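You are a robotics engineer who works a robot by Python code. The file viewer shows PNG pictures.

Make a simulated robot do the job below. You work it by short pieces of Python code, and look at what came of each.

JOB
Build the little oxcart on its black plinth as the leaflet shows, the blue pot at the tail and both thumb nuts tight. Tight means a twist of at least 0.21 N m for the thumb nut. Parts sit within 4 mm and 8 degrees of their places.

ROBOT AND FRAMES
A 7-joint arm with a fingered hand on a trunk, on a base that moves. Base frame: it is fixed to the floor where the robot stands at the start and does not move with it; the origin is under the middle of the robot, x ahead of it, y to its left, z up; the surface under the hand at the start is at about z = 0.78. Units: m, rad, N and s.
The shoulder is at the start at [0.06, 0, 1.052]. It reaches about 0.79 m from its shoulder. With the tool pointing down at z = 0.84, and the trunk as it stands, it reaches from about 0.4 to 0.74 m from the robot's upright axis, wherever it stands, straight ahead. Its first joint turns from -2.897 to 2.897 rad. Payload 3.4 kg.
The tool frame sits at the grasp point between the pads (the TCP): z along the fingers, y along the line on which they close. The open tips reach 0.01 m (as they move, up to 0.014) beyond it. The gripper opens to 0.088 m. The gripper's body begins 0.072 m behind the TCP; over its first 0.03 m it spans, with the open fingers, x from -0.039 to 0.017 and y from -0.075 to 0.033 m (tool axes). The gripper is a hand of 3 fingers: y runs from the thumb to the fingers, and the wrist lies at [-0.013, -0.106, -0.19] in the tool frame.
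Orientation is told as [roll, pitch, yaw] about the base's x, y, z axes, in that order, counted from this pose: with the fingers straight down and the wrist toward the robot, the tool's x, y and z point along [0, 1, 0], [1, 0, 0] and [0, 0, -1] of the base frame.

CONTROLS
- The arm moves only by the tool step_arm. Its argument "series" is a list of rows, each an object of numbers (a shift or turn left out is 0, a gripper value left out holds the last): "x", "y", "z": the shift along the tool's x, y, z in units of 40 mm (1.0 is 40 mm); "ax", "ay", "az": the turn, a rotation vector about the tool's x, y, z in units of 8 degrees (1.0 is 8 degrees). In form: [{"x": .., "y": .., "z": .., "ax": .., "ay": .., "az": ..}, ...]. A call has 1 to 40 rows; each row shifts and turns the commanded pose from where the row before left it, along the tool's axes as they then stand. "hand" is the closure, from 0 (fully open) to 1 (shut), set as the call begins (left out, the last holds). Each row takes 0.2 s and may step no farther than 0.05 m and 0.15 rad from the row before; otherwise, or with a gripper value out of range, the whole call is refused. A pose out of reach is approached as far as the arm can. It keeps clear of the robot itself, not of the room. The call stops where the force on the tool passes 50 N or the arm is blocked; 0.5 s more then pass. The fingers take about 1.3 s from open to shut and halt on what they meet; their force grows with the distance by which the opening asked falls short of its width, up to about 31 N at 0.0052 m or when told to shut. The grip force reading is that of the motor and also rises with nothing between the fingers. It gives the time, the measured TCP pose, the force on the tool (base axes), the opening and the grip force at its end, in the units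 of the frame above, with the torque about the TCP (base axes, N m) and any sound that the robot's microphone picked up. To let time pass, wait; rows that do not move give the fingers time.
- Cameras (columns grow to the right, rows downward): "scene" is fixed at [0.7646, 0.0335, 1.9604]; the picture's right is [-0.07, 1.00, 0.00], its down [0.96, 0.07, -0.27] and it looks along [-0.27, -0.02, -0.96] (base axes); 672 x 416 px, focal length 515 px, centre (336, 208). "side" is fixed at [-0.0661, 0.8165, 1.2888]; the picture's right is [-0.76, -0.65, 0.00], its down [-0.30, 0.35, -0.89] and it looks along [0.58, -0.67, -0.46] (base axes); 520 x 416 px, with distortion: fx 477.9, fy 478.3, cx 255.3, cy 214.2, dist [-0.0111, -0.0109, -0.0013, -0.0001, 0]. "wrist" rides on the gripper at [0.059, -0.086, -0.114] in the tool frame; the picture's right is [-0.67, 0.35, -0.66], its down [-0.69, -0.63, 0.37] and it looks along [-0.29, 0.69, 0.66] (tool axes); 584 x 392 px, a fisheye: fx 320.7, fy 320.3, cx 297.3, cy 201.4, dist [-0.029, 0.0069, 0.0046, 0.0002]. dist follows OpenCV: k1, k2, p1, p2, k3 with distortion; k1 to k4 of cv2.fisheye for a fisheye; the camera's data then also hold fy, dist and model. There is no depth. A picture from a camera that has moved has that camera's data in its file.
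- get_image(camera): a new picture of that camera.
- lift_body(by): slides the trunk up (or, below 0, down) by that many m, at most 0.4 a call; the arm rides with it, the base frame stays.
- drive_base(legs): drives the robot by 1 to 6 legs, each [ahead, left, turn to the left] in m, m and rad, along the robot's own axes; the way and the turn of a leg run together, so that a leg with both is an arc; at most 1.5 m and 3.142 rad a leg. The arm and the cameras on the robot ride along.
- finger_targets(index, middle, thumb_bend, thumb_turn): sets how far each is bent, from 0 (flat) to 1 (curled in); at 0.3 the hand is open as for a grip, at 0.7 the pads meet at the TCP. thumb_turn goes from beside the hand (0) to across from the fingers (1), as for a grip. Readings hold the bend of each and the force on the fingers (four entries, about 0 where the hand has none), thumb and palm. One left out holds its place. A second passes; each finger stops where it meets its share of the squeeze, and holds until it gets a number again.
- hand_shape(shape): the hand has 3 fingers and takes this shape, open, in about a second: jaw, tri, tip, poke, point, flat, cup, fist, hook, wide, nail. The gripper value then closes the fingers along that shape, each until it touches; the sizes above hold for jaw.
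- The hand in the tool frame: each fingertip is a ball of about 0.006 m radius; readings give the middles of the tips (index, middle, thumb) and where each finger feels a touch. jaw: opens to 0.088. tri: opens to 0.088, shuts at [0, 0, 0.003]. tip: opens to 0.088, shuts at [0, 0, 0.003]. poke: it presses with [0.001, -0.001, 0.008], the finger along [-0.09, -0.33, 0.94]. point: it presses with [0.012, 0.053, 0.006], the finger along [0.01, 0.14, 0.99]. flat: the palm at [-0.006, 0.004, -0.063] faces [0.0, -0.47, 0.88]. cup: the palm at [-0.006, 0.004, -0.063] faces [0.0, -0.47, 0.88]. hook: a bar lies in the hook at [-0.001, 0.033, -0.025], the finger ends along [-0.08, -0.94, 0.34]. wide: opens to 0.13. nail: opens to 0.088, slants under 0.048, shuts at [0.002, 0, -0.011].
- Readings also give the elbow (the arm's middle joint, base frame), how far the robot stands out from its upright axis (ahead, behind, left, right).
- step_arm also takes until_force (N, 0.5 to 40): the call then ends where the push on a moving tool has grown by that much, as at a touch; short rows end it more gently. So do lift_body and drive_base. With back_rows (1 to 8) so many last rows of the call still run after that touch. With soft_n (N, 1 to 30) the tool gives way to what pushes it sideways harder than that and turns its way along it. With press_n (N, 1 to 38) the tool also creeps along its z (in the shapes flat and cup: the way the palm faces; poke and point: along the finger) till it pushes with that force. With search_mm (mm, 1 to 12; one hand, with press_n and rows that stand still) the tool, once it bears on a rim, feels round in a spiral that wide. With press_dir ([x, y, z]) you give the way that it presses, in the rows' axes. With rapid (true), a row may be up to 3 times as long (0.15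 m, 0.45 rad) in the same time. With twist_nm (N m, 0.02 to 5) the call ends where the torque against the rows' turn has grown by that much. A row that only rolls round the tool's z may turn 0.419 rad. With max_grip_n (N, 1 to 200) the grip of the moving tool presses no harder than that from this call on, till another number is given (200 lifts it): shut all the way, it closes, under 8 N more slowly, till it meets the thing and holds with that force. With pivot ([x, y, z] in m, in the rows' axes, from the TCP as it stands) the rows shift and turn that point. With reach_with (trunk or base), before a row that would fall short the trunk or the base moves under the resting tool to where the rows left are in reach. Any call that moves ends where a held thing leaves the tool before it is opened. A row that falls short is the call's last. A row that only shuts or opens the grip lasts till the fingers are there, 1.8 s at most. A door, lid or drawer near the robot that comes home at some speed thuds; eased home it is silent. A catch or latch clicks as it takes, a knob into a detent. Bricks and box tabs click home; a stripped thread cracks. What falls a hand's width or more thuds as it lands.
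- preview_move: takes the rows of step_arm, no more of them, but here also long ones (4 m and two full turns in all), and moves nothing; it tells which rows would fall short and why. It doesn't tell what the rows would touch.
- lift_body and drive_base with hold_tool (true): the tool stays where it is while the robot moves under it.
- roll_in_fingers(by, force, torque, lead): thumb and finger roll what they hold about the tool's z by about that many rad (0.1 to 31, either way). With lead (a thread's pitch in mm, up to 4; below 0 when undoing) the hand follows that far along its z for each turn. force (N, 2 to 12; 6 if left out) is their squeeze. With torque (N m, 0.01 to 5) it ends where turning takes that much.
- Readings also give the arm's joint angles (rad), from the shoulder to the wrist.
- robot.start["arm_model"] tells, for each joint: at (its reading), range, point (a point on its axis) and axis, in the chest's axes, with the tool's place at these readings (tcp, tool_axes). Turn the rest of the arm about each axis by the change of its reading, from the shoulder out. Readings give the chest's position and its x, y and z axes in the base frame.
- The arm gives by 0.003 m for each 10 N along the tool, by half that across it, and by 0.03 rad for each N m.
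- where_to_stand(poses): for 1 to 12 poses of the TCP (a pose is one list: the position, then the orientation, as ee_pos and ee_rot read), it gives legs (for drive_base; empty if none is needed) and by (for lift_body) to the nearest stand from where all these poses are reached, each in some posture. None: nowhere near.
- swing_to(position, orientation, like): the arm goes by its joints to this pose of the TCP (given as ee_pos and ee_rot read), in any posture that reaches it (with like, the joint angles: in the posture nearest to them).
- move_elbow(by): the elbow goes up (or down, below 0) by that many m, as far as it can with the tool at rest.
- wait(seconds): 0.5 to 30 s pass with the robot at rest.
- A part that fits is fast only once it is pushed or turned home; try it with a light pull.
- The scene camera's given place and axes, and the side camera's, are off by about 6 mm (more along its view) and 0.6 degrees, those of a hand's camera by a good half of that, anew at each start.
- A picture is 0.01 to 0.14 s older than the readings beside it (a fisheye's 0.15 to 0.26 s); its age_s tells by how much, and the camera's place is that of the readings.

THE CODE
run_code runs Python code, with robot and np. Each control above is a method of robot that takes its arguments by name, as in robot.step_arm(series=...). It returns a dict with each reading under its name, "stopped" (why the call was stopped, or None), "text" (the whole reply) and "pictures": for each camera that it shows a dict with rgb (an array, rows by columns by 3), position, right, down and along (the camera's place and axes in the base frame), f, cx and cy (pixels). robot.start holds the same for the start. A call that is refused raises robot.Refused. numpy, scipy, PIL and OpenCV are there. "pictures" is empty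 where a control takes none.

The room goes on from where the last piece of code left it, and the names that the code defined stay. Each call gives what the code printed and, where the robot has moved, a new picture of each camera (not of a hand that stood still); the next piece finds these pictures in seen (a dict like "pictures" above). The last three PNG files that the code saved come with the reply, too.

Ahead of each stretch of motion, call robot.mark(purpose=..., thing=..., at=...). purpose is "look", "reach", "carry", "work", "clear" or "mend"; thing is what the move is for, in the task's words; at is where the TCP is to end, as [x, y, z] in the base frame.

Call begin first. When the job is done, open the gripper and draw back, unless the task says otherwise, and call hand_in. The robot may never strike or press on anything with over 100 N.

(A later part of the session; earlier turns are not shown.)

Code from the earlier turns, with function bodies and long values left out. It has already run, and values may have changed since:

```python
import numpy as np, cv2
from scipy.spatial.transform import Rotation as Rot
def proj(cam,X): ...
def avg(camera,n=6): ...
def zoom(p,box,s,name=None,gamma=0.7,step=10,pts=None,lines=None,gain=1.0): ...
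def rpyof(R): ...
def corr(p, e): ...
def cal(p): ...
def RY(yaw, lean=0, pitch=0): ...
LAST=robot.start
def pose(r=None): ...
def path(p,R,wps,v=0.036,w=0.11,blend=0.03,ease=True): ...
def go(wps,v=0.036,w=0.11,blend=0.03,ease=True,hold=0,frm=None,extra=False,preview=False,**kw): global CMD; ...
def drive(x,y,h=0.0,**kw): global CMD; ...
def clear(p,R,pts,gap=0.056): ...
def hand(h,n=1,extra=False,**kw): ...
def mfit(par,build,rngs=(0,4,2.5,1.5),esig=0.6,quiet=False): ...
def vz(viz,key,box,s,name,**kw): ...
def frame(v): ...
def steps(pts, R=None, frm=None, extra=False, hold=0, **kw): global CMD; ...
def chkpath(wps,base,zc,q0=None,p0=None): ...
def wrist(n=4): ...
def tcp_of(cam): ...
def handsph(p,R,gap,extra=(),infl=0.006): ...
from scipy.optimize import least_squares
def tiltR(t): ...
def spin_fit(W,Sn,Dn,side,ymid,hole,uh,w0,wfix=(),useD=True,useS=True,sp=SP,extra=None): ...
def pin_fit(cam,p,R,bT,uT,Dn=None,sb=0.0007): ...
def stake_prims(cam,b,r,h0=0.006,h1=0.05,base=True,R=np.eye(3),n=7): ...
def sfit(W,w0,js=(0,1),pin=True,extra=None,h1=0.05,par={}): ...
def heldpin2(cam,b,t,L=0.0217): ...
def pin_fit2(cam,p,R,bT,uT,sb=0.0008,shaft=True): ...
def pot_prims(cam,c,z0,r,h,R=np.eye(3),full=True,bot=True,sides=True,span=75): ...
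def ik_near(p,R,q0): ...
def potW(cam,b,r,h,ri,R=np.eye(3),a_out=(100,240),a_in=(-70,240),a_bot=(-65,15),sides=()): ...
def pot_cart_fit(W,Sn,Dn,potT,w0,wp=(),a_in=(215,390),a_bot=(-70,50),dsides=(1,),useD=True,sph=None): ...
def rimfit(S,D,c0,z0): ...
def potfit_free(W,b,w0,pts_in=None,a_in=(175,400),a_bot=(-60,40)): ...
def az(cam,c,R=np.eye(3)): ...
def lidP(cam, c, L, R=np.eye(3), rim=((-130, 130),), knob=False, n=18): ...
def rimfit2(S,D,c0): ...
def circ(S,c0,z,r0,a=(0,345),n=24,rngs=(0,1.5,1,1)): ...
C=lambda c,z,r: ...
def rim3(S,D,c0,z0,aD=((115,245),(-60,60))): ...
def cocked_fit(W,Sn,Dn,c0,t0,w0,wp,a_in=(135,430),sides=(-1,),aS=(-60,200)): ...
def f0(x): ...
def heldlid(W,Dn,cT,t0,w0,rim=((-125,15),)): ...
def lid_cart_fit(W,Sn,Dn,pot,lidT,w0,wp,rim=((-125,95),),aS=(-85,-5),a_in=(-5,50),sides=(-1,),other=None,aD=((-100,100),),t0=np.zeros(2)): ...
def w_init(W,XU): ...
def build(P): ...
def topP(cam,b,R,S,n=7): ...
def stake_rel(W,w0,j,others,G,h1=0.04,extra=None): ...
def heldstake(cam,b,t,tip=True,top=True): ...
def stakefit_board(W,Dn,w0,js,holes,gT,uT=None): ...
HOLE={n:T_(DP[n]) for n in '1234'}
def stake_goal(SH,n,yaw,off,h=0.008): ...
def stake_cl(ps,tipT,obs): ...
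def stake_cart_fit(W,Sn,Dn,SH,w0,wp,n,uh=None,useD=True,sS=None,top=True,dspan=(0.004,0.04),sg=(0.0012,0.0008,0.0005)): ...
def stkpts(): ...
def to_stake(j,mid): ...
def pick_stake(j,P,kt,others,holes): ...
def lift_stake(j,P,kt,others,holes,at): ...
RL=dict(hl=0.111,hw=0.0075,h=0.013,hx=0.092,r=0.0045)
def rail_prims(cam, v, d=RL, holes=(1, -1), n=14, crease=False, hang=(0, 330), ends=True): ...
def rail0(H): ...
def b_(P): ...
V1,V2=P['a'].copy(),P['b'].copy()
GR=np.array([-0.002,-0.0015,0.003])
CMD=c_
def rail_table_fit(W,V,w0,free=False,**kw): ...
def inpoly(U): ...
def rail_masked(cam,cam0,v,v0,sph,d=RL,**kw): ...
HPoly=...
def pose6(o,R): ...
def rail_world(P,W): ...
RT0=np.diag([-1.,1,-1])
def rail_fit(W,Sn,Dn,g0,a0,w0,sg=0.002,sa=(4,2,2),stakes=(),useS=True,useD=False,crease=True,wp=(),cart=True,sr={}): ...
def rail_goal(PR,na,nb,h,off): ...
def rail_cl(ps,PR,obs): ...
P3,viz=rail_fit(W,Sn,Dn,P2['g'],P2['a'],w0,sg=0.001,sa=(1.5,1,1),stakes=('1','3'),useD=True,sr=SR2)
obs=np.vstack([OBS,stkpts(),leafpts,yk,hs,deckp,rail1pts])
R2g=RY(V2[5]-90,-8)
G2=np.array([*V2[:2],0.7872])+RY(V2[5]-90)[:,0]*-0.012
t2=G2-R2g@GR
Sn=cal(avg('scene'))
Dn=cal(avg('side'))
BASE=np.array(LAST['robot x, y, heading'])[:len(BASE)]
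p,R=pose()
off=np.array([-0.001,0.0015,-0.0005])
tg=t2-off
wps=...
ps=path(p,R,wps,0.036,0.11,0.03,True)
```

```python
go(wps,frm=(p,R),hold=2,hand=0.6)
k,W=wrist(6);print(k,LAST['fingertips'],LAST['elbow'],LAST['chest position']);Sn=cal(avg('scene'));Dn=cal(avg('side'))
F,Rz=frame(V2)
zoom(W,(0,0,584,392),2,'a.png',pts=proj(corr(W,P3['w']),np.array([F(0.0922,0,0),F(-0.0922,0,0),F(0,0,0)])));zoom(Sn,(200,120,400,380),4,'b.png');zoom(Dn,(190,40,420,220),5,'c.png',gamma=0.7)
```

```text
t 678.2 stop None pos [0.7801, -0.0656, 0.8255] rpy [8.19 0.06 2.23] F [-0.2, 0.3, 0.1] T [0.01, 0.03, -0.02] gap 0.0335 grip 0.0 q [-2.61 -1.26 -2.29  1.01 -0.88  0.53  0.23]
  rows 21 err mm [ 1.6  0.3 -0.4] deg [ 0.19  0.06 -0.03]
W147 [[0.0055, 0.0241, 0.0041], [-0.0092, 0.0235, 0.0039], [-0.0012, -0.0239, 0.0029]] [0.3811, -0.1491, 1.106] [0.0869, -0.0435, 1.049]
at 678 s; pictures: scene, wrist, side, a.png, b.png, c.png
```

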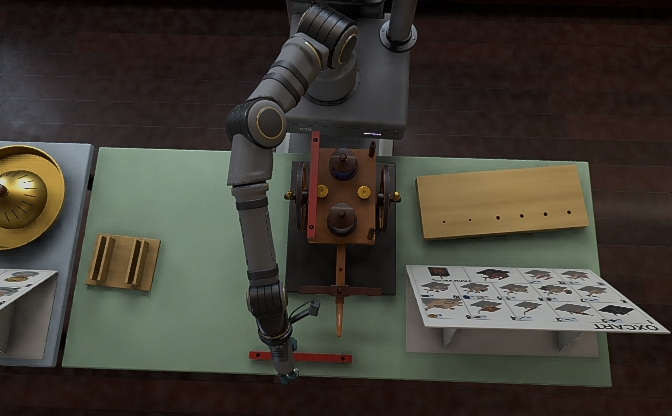

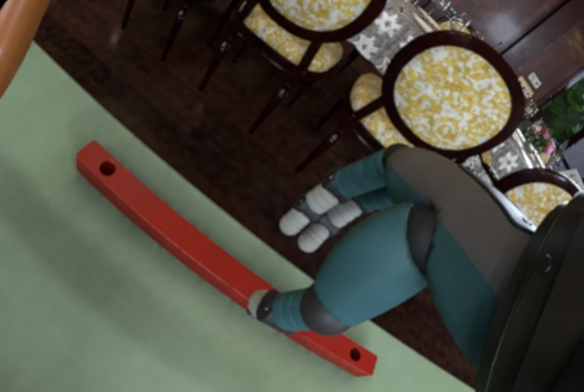

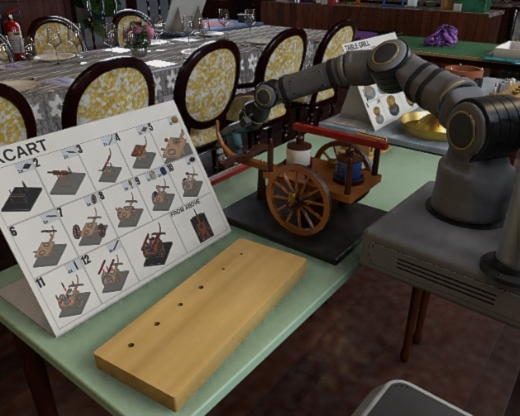

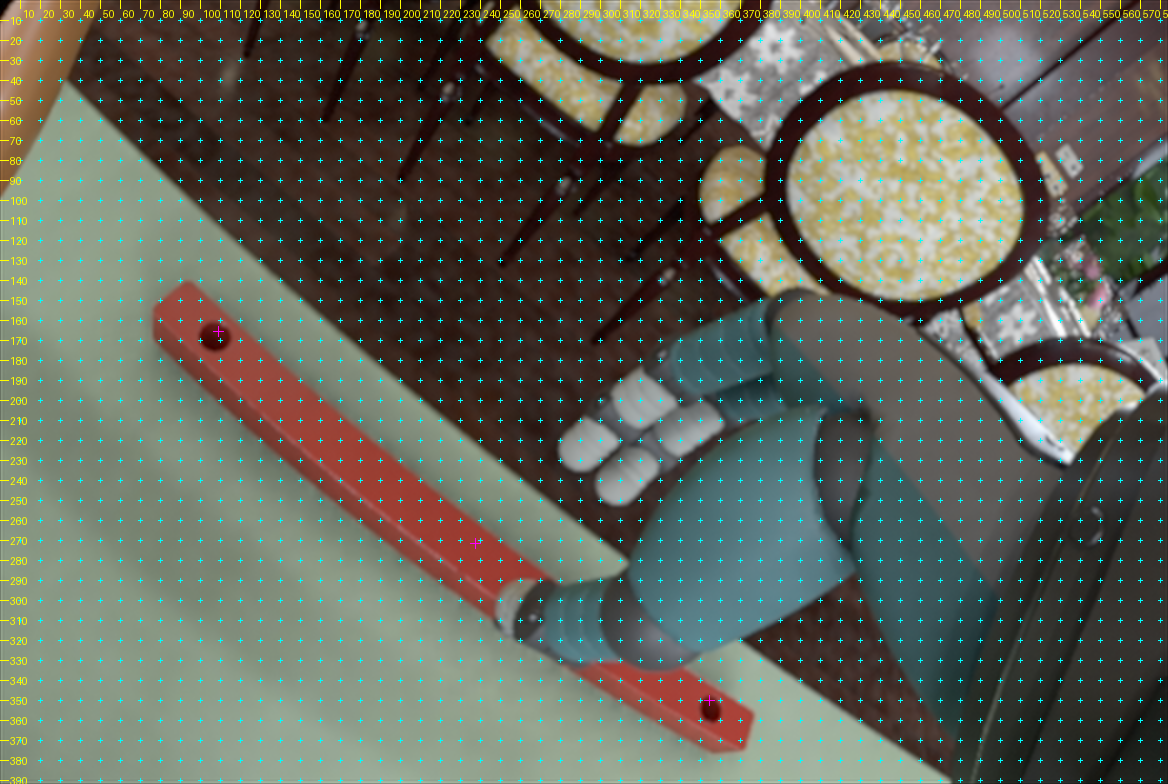

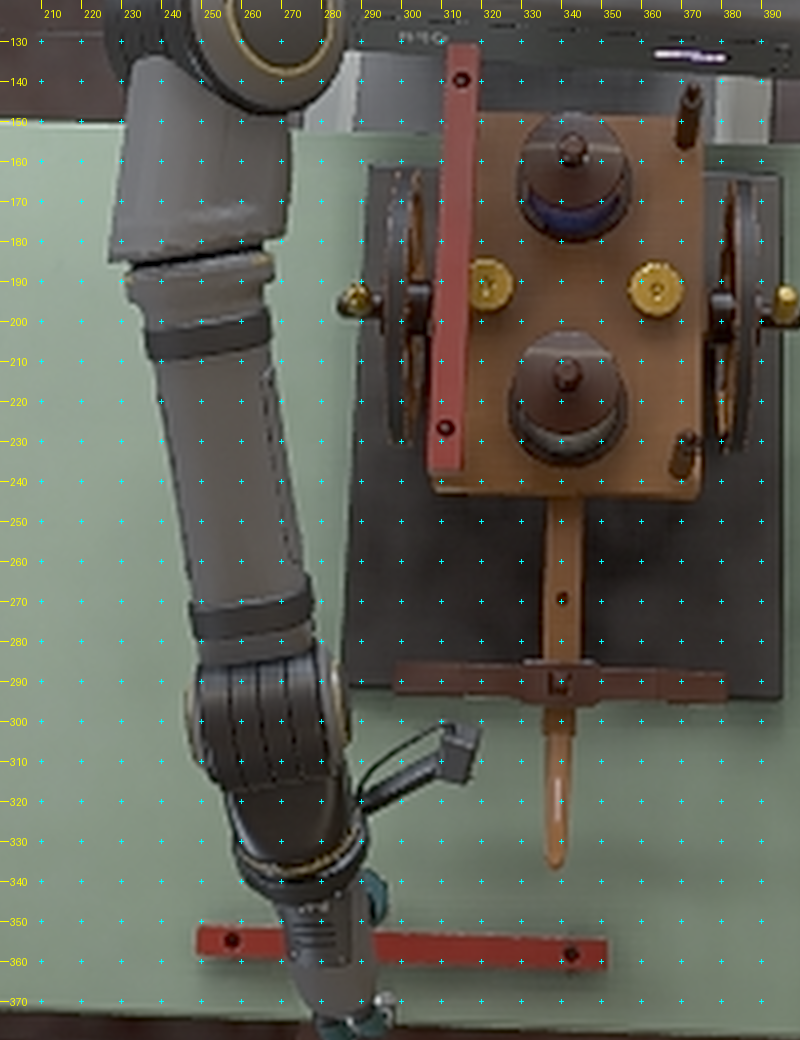

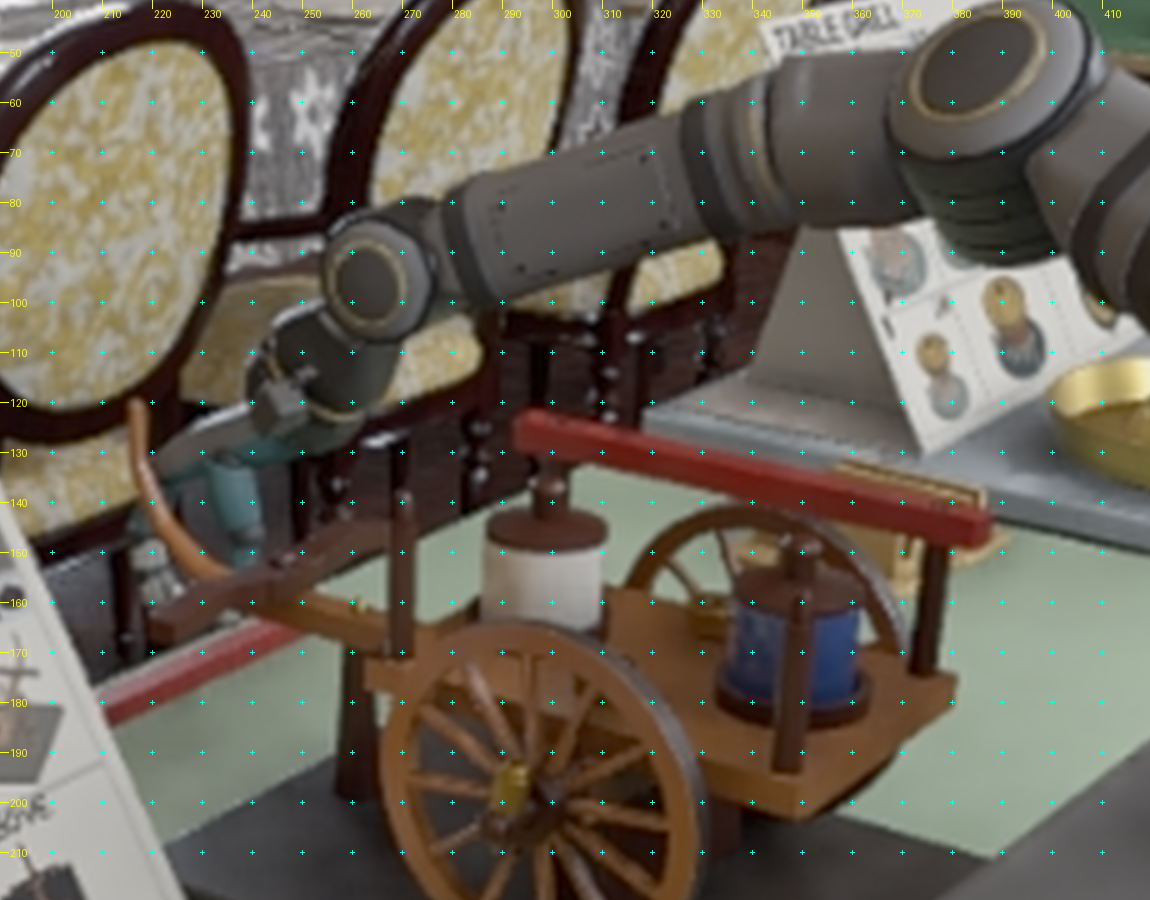

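```python
HPclosed=HPoly.copy()
HPoly=np.array([(238,282),(270,205),(330,160),(400,135),(600,150),(600,400),(462,400),(422,296),(354,331),(325,342),(280,340),(238,318)],np.float32)
w0=w_init(W,[(F(0.0922,0,0),np.array([107.5,168])),(F(-0.0922,0,0),np.array([355.5,354.5]))])
P,viz=rail_table_fit(W,V2,w0,crease=False)
vz(viz,'W',(60,120,400,390),3,'a.png')
G2[2]=0.789
kt=P['R'].T@(G2-P['p']);print(kt,(kt-GR)*1000,'rail axis in tool',P['R'].T@Rz[:,0],'final z',(G2-P['R']@GR)[2])
```

```text
W [0.08, -0.02, -0.22, 0.16, 0.25, -0.12, 0.1, -0.22]
  w [-0.0016 -0.0035  0.0018 -0.0001  0.0005 -0.0008] +- [0.0006 0.0005 0.0002 0.0026 0.0027 0.0012]
tcp [ 0.7813 -0.0635  0.8237] [8.1082 0.0289 2.1557] vs cmd [ 2.8  2.4 -2.2] vs read [ 1.2  2.1 -1.8]
[-0.0072 -0.0053  0.0341] [-5.1826 -3.7789 31.0542] rail axis in tool [ 0.99   -0.0019  0.141 ] final z 0.792251339798245
at 678 s; pictures: a.png
```

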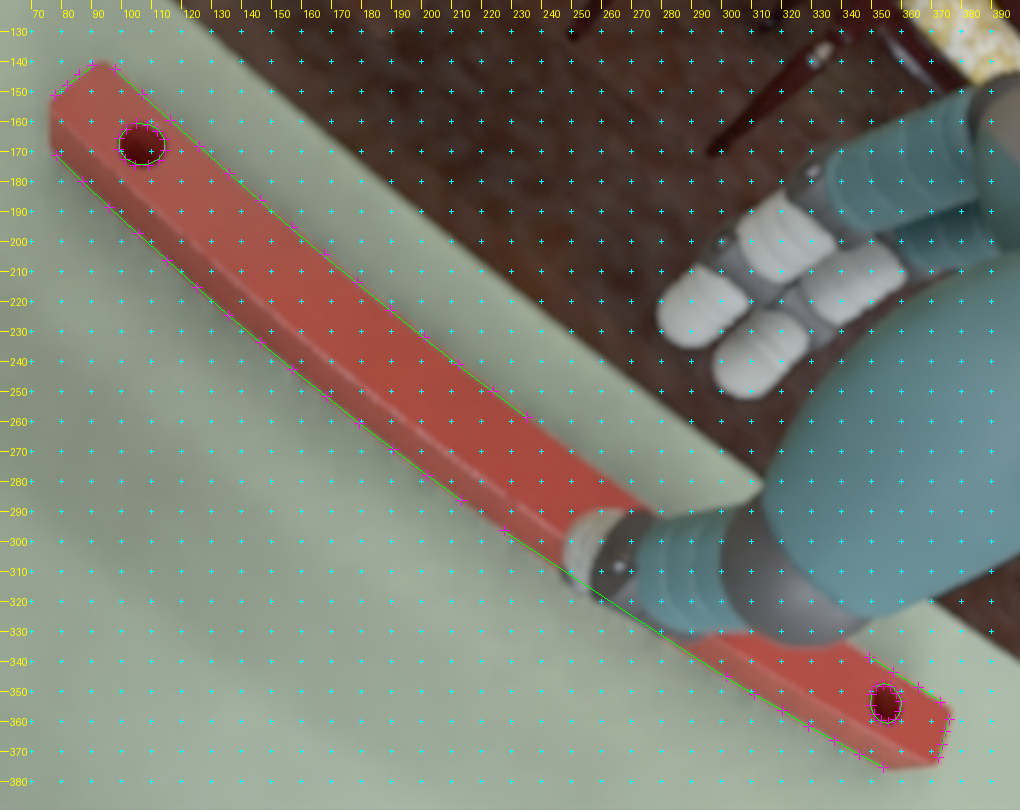

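```python
d=P['R']@(kt-GR);p0=CMD[0].copy();print(d)
steps([p0+d*[0.5,0.5,0.2],p0+d*[1,1,0.55],p0+d*[1,1,0.85],p0+d],hold=2,until_force=3.0)
k,W=wrist(5);print(k,LAST.get('touch'),LAST['elbow'])
P,viz=rail_table_fit(W,V2,P['w'],crease=False)
vz(viz,'W',(60,80,420,390),3,'a.png')
kt=P['R'].T@(G2-P['p']);print(kt,(kt-GR)*1000,'rail axis in tool',P['R'].T@Rz[:,0])
Sn=cal(avg('scene'));zoom(Sn,(240,270,370,380),7,'b.png')
```

```text
[-0.0038 -0.0009 -0.0315]
t 680.0 stop None pos [0.7764, -0.0672, 0.794] rpy [8.19 0.06 2.23] F [-0.4, 0.2, 0.8] T [0.01, 0.05, 0.0] gap 0.0335 grip 0.1 q [-2.62 -1.31 -2.32  1.02 -0.9   0.48  0.24]
  err mm [ 1.7 -0.5 -0.5] ff [0.1, 0.1, 0.1, 0.0, 0.0, 0.0] meanF [-0.01, 0.01, 0.03]
W148 None [0.384, -0.1517, 1.0916]
W [0.05, -0.07, -0.21, 0.19, 0.35, -0.13, 0.27, -0.09]
  w [-0.0025 -0.0026  0.0005 -0.0021  0.0022 -0.0011] +- [0.0005 0.0005 0.0002 0.0027 0.0026 0.0009]
tcp [ 0.7767 -0.0644  0.7935] [8.0165 0.0823 2.1059] vs cmd [ 2.   2.4 -1. ] vs read [ 0.3  2.8 -0.5]
[-0.0022 -0.0007  0.0043] [-0.1978  0.8176  1.2551] rail axis in tool [ 0.9902 -0.0028  0.1395]
at 680 s; pictures: scene, wrist, side, a.png, b.png
```

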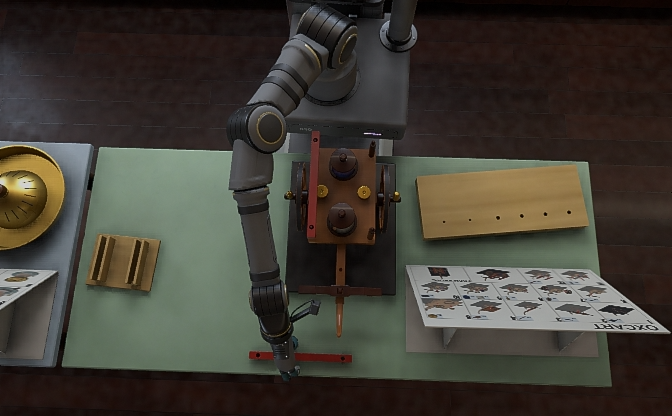

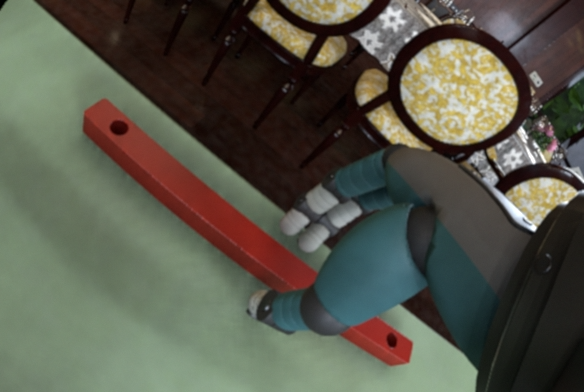

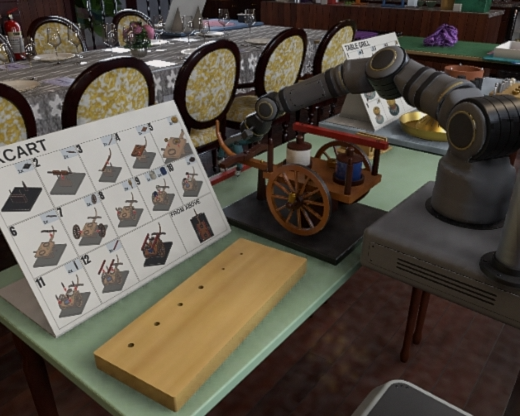

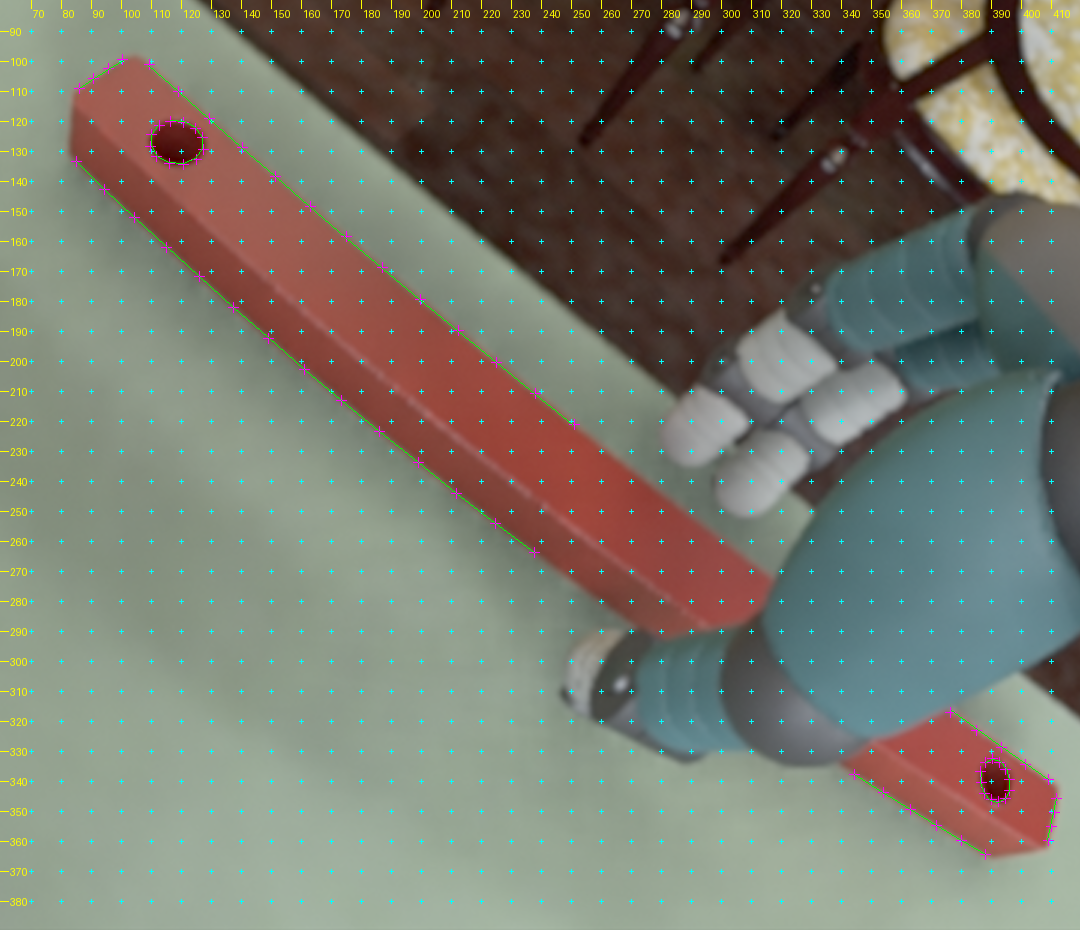

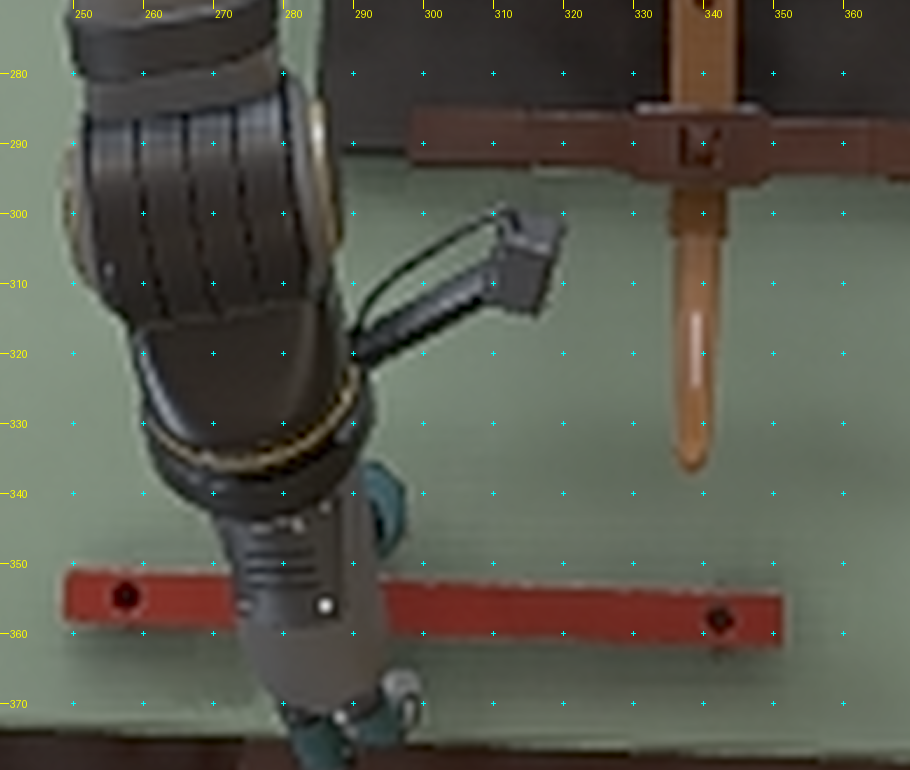

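```python
p0=CMD[0].copy();steps([p0+[0.0005,0,-0.0016]],hold=1)
hand(1.0,n=3,max_grip_n=14);print(LAST['fingertips'],LAST.get('touch'),LAST['finger forces'])
```

```text
t 680.6 stop None pos [0.7758, -0.0668, 0.7933] rpy [8.19 0.06 2.23] F [-0.2, -0.5, 0.9] T [0.0, 0.0, 0.0] gap 0.0335 grip 0.0 q [-2.62 -1.31 -2.32  1.01 -0.9   0.47  0.24]
  err mm [ 0.6 -0.1  0.4] ff [0.1, 0.1, 0.0, 0.0, 0.0, 0.1] meanF None
t 682.3 stop None pos [0.7757, -0.0668, 0.7933] rpy [8.19 0.06 2.23] F [0.0, -0.8, 1.1] T [-0.03, 0.0, -0.04] gap 0.0074 grip 13.8 q [-2.62 -1.31 -2.32  1.01 -0.9   0.47  0.24]
[[0.0057, 0.0082, 0.0041], [-0.0088, 0.0097, 0.0031], [-0.0001, -0.0149, 0.0032]] [[0.0058, 0.004, 0.0041], [-0.0096, 0.0051, 0.0027], [0.0005, -0.0117, 0.0024]] [11.0, 3.8, 0.1, 0.0, 15.1, 0.0]
at 682 s; pictures: scene, wrist, side
```

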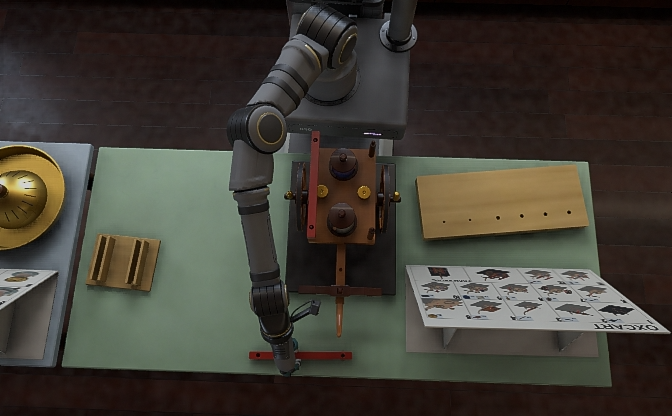

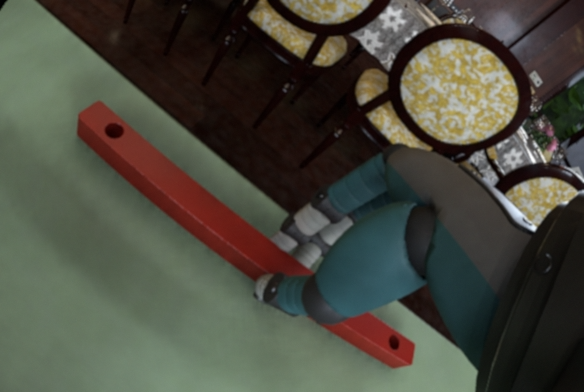

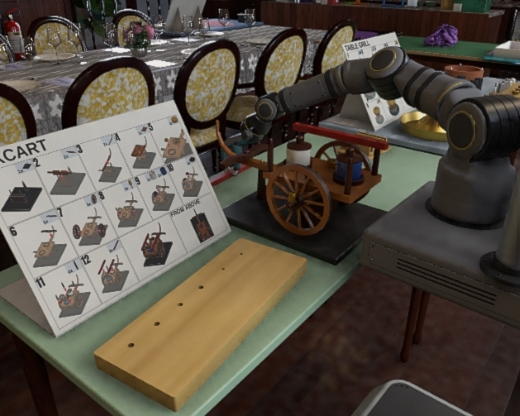

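```python
mL=(HOLE['2']+HOLE['4'])/2
robot.mark(purpose='carry',thing='second red rail',at=[float(mL[0])+0.012,float(mL[1]),0.976])
p0=CMD[0].copy();steps([p0+[0.03*z,-0.1*z,z] for z in (0.003,0.009,0.02,0.033,0.04)],hold=2)
k,W=wrist(6);print(k,LAST['fingertips'],LAST.get('touch'),LAST['finger forces']);Sn=cal(avg('scene'));Dn=cal(avg('side'))
HPoly=HPclosed
w0=P['w'].copy()
Ra=RT0.T@R2g.T@Rot.from_euler('z',V2[5]-180+1.5,degrees=True).as_matrix();a0=np.degrees(Rot.from_matrix(Ra).as_rotvec());print(a0)
g0=P['R'].T@(V2[:3]-P['p']+[-0.002,0,0.001]);print(g0)
def rail_hand_fit(W,Sn,g0,a0,w0):
    P0=dict(w=w0,g=g0,a=a0);v0=rail_world(P0,W);c0=corr(W,w0);sphH=handsph(*tcp_of(c0),0.016,infl=0.003)
    def b_(P):
        v=rail_world(P,W);cam=corr(W,P['w'])
        return [('W',cam,rail_masked(cam,c0,v,v0,sphH,crease=False)),('S',Sn,rail_masked(Sn,Sn,v,v0,sphH,holes=()))]
    P,viz=mfit(dict(w=(w0,np.array([.002,.002,.002,.003,.003,.003])),g=(g0,0.002),a=(a0,np.array([4,2,2.]))),b_,rngs=(5,4,3,2,1.5));P['v']=rail_world(P,W);print(P['v']);return P,viz
PR,viz=rail_hand_fit(W,Sn,g0,a0,w0)
vz(viz,'W',(60,80,430,390),3,'a.png');vz(viz,'S',(235,335,365,380),8,'b.png')
```

```text
t 683.8 stop None pos [0.7766, -0.0718, 0.8321] rpy [8.19 0.11 2.23] F [0.2, -0.1, -0.2] T [-0.01, -0.01, -0.01] gap 0.0069 grip 13.8 q [-2.59 -1.25 -2.27  1.03 -0.88  0.55  0.23]
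  err mm [ 0.2 -1.1 -0.8] ff [10.3, 4.2, 0.0, 0.0, 14.5, 0.0] meanF [-0.07, -0.26, 0.13]
W149 [[0.0031, 0.0082, 0.004], [-0.0088, 0.0097, 0.0031], [-0.0007, -0.0155, 0.0027]] [[0.0035, 0.0048, 0.0045], [-0.0095, 0.0056, 0.0029], [-0.0005, -0.011, 0.0031]] [10.3, 4.2, 0.0, 0.0, 14.5, 0.0]
[-0.1047 -7.9995  1.4976]
[ 0.0104 -0.0027  0.0015]
W [0.1, -0.92, 0.29, 0.25, None, None, -2.25, 0.51]
S [0.1, 0.4, -0.35, -0.08, 0.15, 0.03]
  w [ 0.0005 -0.0015  0.002  -0.0037  0.0053  0.0011] +- [0.0011 0.0011 0.0014 0.0028 0.0029 0.0028]
  g [ 0.0129 -0.0033  0.001 ] +- [0.0004 0.0003 0.0004]
  a [-3.257  -9.8846  1.5543] +- [1.424  0.3218 0.2473]
[  0.7753  -0.0591   0.8315  -3.3353  -1.8661 -86.2986]
at 684 s; pictures: scene, wrist, side, a.png, b.png
```

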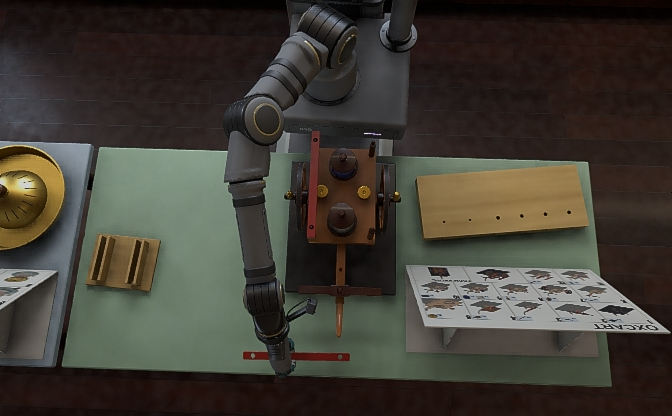

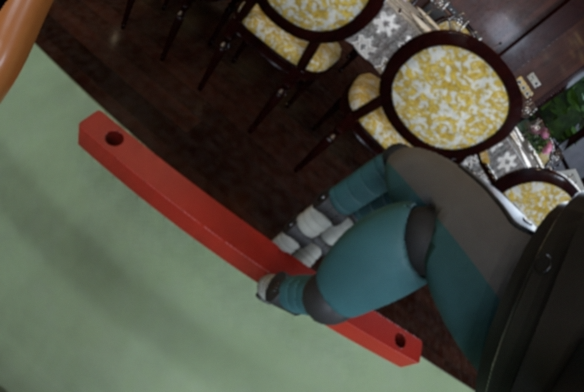

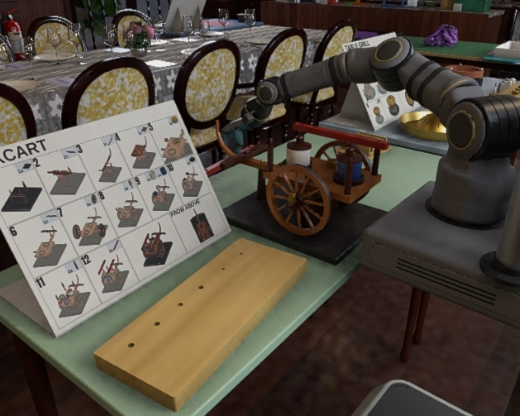

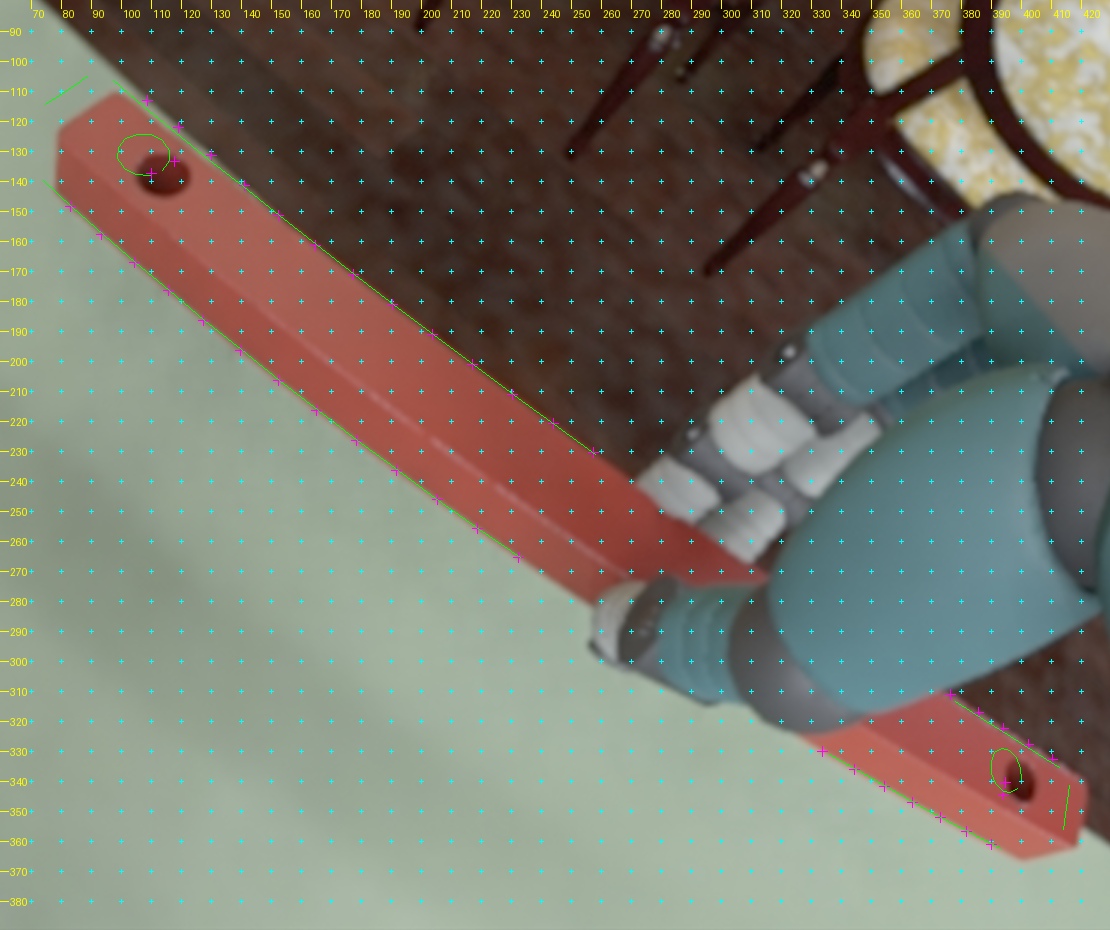

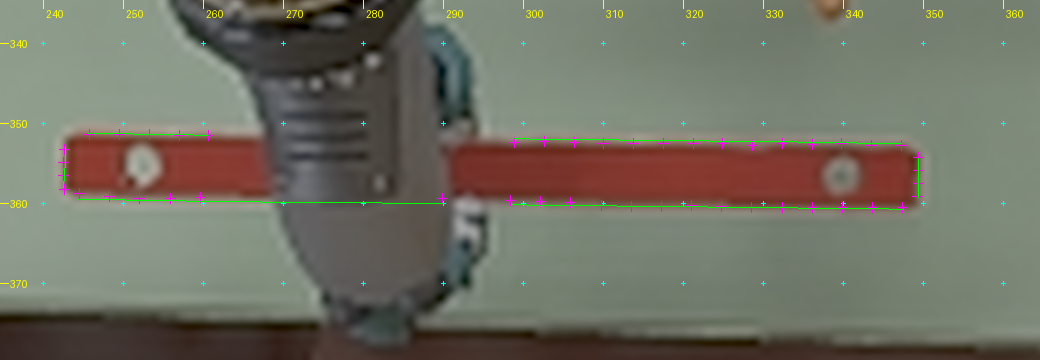

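```python
def rail_init(W,uvA,uvB,g0,a0):
    # uvA: near (tail) hole, uvB: far hole
    def f(x):
        v=rail_world(dict(w=np.zeros(6),g=g0+x[:3]*0.002,a=a0+x[3:]*[2,3,1]),W);F,_=frame(v)
        return np.r_[(proj(corr(W,np.zeros(6)),np.array([F(-RL['hx'],0,0),F(RL['hx'],0,0)]))-np.array([uvA,uvB])).ravel()/0.5,x]
    x=least_squares(f,np.zeros(6)).x;return g0+x[:3]*0.002,a0+x[3:]*[2,3,1]
g1,a1=rail_init(W,(114,138),(399.5,340),g0,a0);print(g1,a1)
def rail_hand_fit(W,Sn,g0,a0,w0):
    P0=dict(w=w0,g=g0,a=a0);v0=rail_world(P0,W);c0=corr(W,w0);sphH=handsph(*tcp_of(c0),0.016,infl=0.003)
    def b_(P):
        v=rail_world(P,W);cam=corr(W,P['w'])
        return [('W',cam,rail_masked(cam,c0,v,v0,sphH,crease=False)),('S',Sn,rail_masked(Sn,Sn,v,v0,sphH,holes=()))]
    P,viz=mfit(dict(w=(w0,np.array([.002,.002,.002,.003,.003,.003])),g=(g0,0.002),a=(a0,np.array([4,2,2.]))),b_,rngs=(3,2,2,1.5));P['v']=rail_world(P,W);print(P['v']);return P,viz
PR,viz=rail_hand_fit(W,Sn,g1,a1,w0)
vz(viz,'W',(60,80,430,390),3,'a.png');vz(viz,'S',(235,335,365,380),8,'b.png')
Rr_=RT0@Rot.from_rotvec(np.radians(PR['a'])).as_matrix()
for t in LAST['touch']: print('contact in rail axes',Rr_.T@(np.array(t)-PR['g'])*1000)
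```

```text
[ 0.0088 -0.003   0.0015] [ -0.0293 -10.6939   1.3334]
W [-0.4, -0.69, 0.19, 0.38, 0.63, -0.15, -0.41, 0.07]
S [0.09, 0.17, -0.21, -0.18, 0.08, -0.07]
  w [-0.0024 -0.0034  0.0011 -0.0016  0.0027 -0.0009] +- [0.001  0.001  0.0013 0.0028 0.0028 0.0027]
  g [ 0.0088 -0.0031  0.001 ] +- [0.0003 0.0001 0.0002]
  a [ -1.4172 -10.7129   1.3013] +- [0.72   0.2129 0.159 ]
[  0.775   -0.0592   0.8308  -1.5482  -2.6667 -86.4789]
contact in rail axes [ 4.7152  7.9149 -4.2743]
contact in rail axes [17.8021  8.4082 -5.1044]
contact in rail axes [ 8.5111 -7.9947 -3.9986]
at 684 s; pictures: a.png, b.png
```

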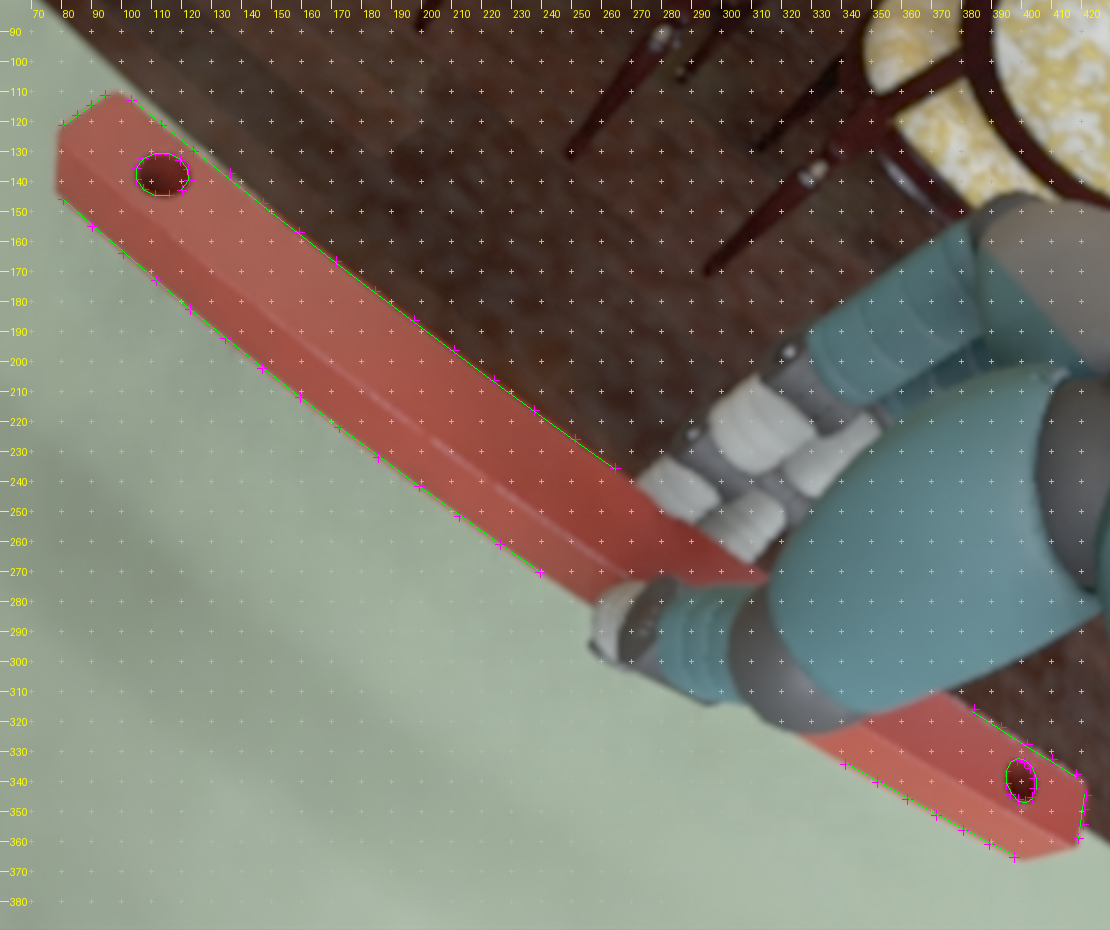

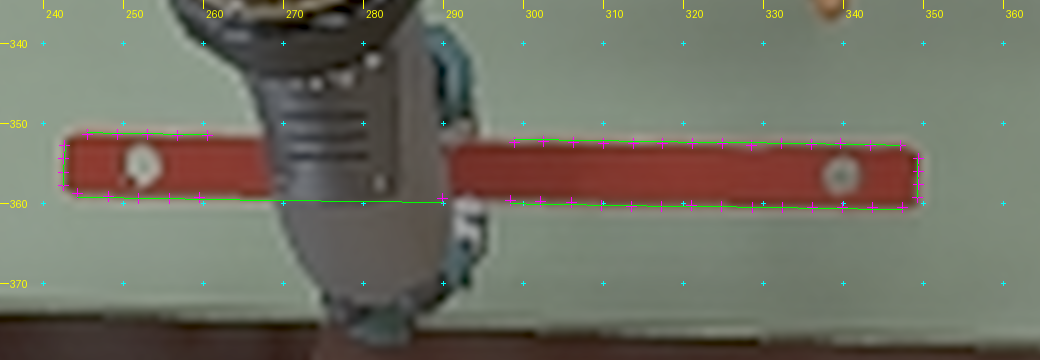

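```python
hv,Rn=rail_goal(PR,'2','4',0.011,np.array([-0.0015,0.0015,-0.001]));print(hv,np.degrees(rpyof(Rn)))
Rlev=lambda yaw:Rot.from_euler('z',yaw-92.33,degrees=True).as_matrix()@Rn
p,R=CMD
wps=[(np.array([0.777,-0.085,0.95]),Rlev(2)),(np.array([0.762,-0.09,1.015]),Rlev(3)),(np.array([0.68,-0.06,1.04]),Rlev(25)),(np.array([0.53,0.035,1.04]),Rlev(72)),(hv+[0,0,0.025],Rn),(hv,Rn)]
ps=path(p,R,wps,0.03,0.10,0.02,True)
print(len(ps));print([float(clear(a,b,obs,0.016)[0]) for a,b in ps]);print(rail_cl(ps,PR,obs))
sh=np.array([0.147,-0.044,1.049]);print([round(np.linalg.norm(a+b@[-0.013,-0.106,-0.19]-sh),3) for a,b in ps])
go(wps+[(hv-[0,0,0.026],Rn)],preview=True,v=0.03,w=0.10,blend=0.02);
```

```text
[0.4418 0.0742 1.0022] [10.7299 -1.2875 90.9072]
24
[48.3, 58.4, 78.0, 93.3, 95.8, 101.5, 110.1, 105.3, 98.9, 98.2, 100.5, 103.0, 90.1, 77.6, 67.4, 61.6, 61.3, 66.5, 60.9, 53.1, 55.1, 64.0, 55.1, 43.6]
[75, 57, 40, 28, 22, 21, 36, 44, 58, 78, 96, 82, 63, 51, 50, 55, 56, 54, 54, 52, 46, 37, 22, 10]
[np.float64(0.53), np.float64(0.529), np.float64(0.53), np.float64(0.532), np.float64(0.534), np.float64(0.534), np.float64(0.533), np.float64(0.522), np.float64(0.511), np.float64(0.501), np.float64(0.492), np.float64(0.483), np.float64(0.474), np.float64(0.466), np.float64(0.459), np.float64(0.451), np.float64(0.444), np.float64(0.437), np.float64(0.429), np.float64(0.416), np.float64(0.402), np.float64(0.388), np.float64(0.375), np.float64(0.37)]
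25 every row is in reach
fingertips at the last pose, as now bent (base frame): [[0.438, 0.082, 0.974], [0.451, 0.083, 0.972], [0.444, 0.059, 0.973]]
at 684 s; pictures: scene, wrist, side
```

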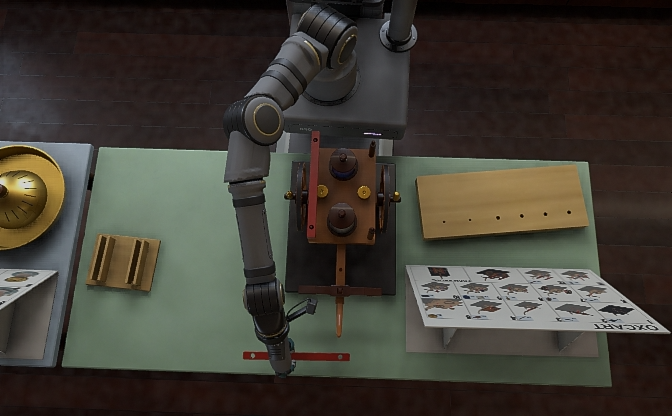

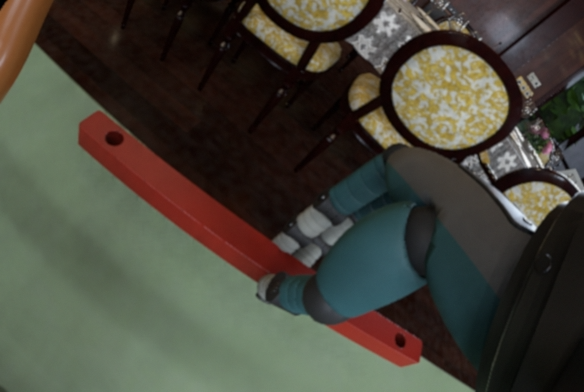

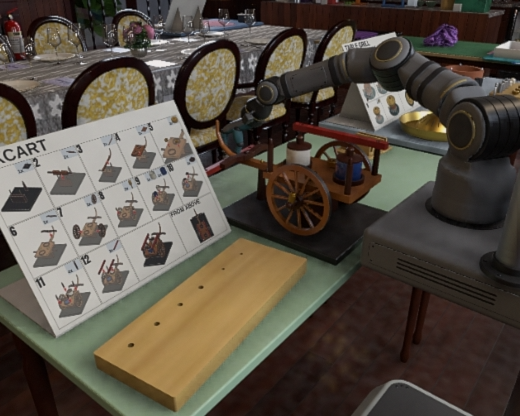

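```python
hv=hv+[0,0,0.004]
wps=[(np.array([0.779,-0.085,0.95]),Rlev(2)),(np.array([0.765,-0.09,1.018]),Rlev(3)),(np.array([0.68,-0.06,1.042]),Rlev(25)),(np.array([0.53,0.035,1.042]),Rlev(72)),(hv+[0,0,0.022],Rn),(hv,Rn)]
go(wps,v=0.03,w=0.10,blend=0.02,hold=2)
k,W=wrist(6);print(k,LAST['fingertips'],LAST.get('touch'),LAST['finger forces'],LAST['elbow']);Sn=cal(avg('scene'));Dn=cal(avg('side'))
c=corr(W,P3['w'])
zoom(W,(0,0,584,392),2,'a.png',pts=proj(c,np.array([HOLE[n]+[0,0,z] for n in '1234' for z in (0,0.073)])));zoom(Sn,(300,115,400,255),7,'b.png');zoom(Dn,(245,100,385,210),7,'c.png',gamma=0.7)
```

```text
t 689.7 stop None pos [0.4421, 0.0737, 1.0067] rpy [10.77 -1.15 91.04] F [0.5, 1.6, 0.4] T [-0.01, 0.02, -0.03] gap 0.0062 grip 14.1 q [-1.94 -1.08 -1.36  1.98 -0.43  1.21 -0.83]
  rows 26 err mm [ 0.3 -0.5  0.5] deg [-0.14  0.04  0.14]
W150 [[0.0029, 0.008, 0.0048], [-0.0088, 0.0097, 0.0031], [-0.0007, -0.0155, 0.0027]] [[0.003, 0.0044, 0.0039], [-0.0089, 0.0045, 0.0028], [-0.0013, -0.0115, 0.0036]] [10.7, 3.6, 0.0, 0.0, 14.4, 0.0] [0.2593, -0.2437, 1.1783]
at 690 s; pictures: scene, wrist, side, a.png, b.png, c.png
```

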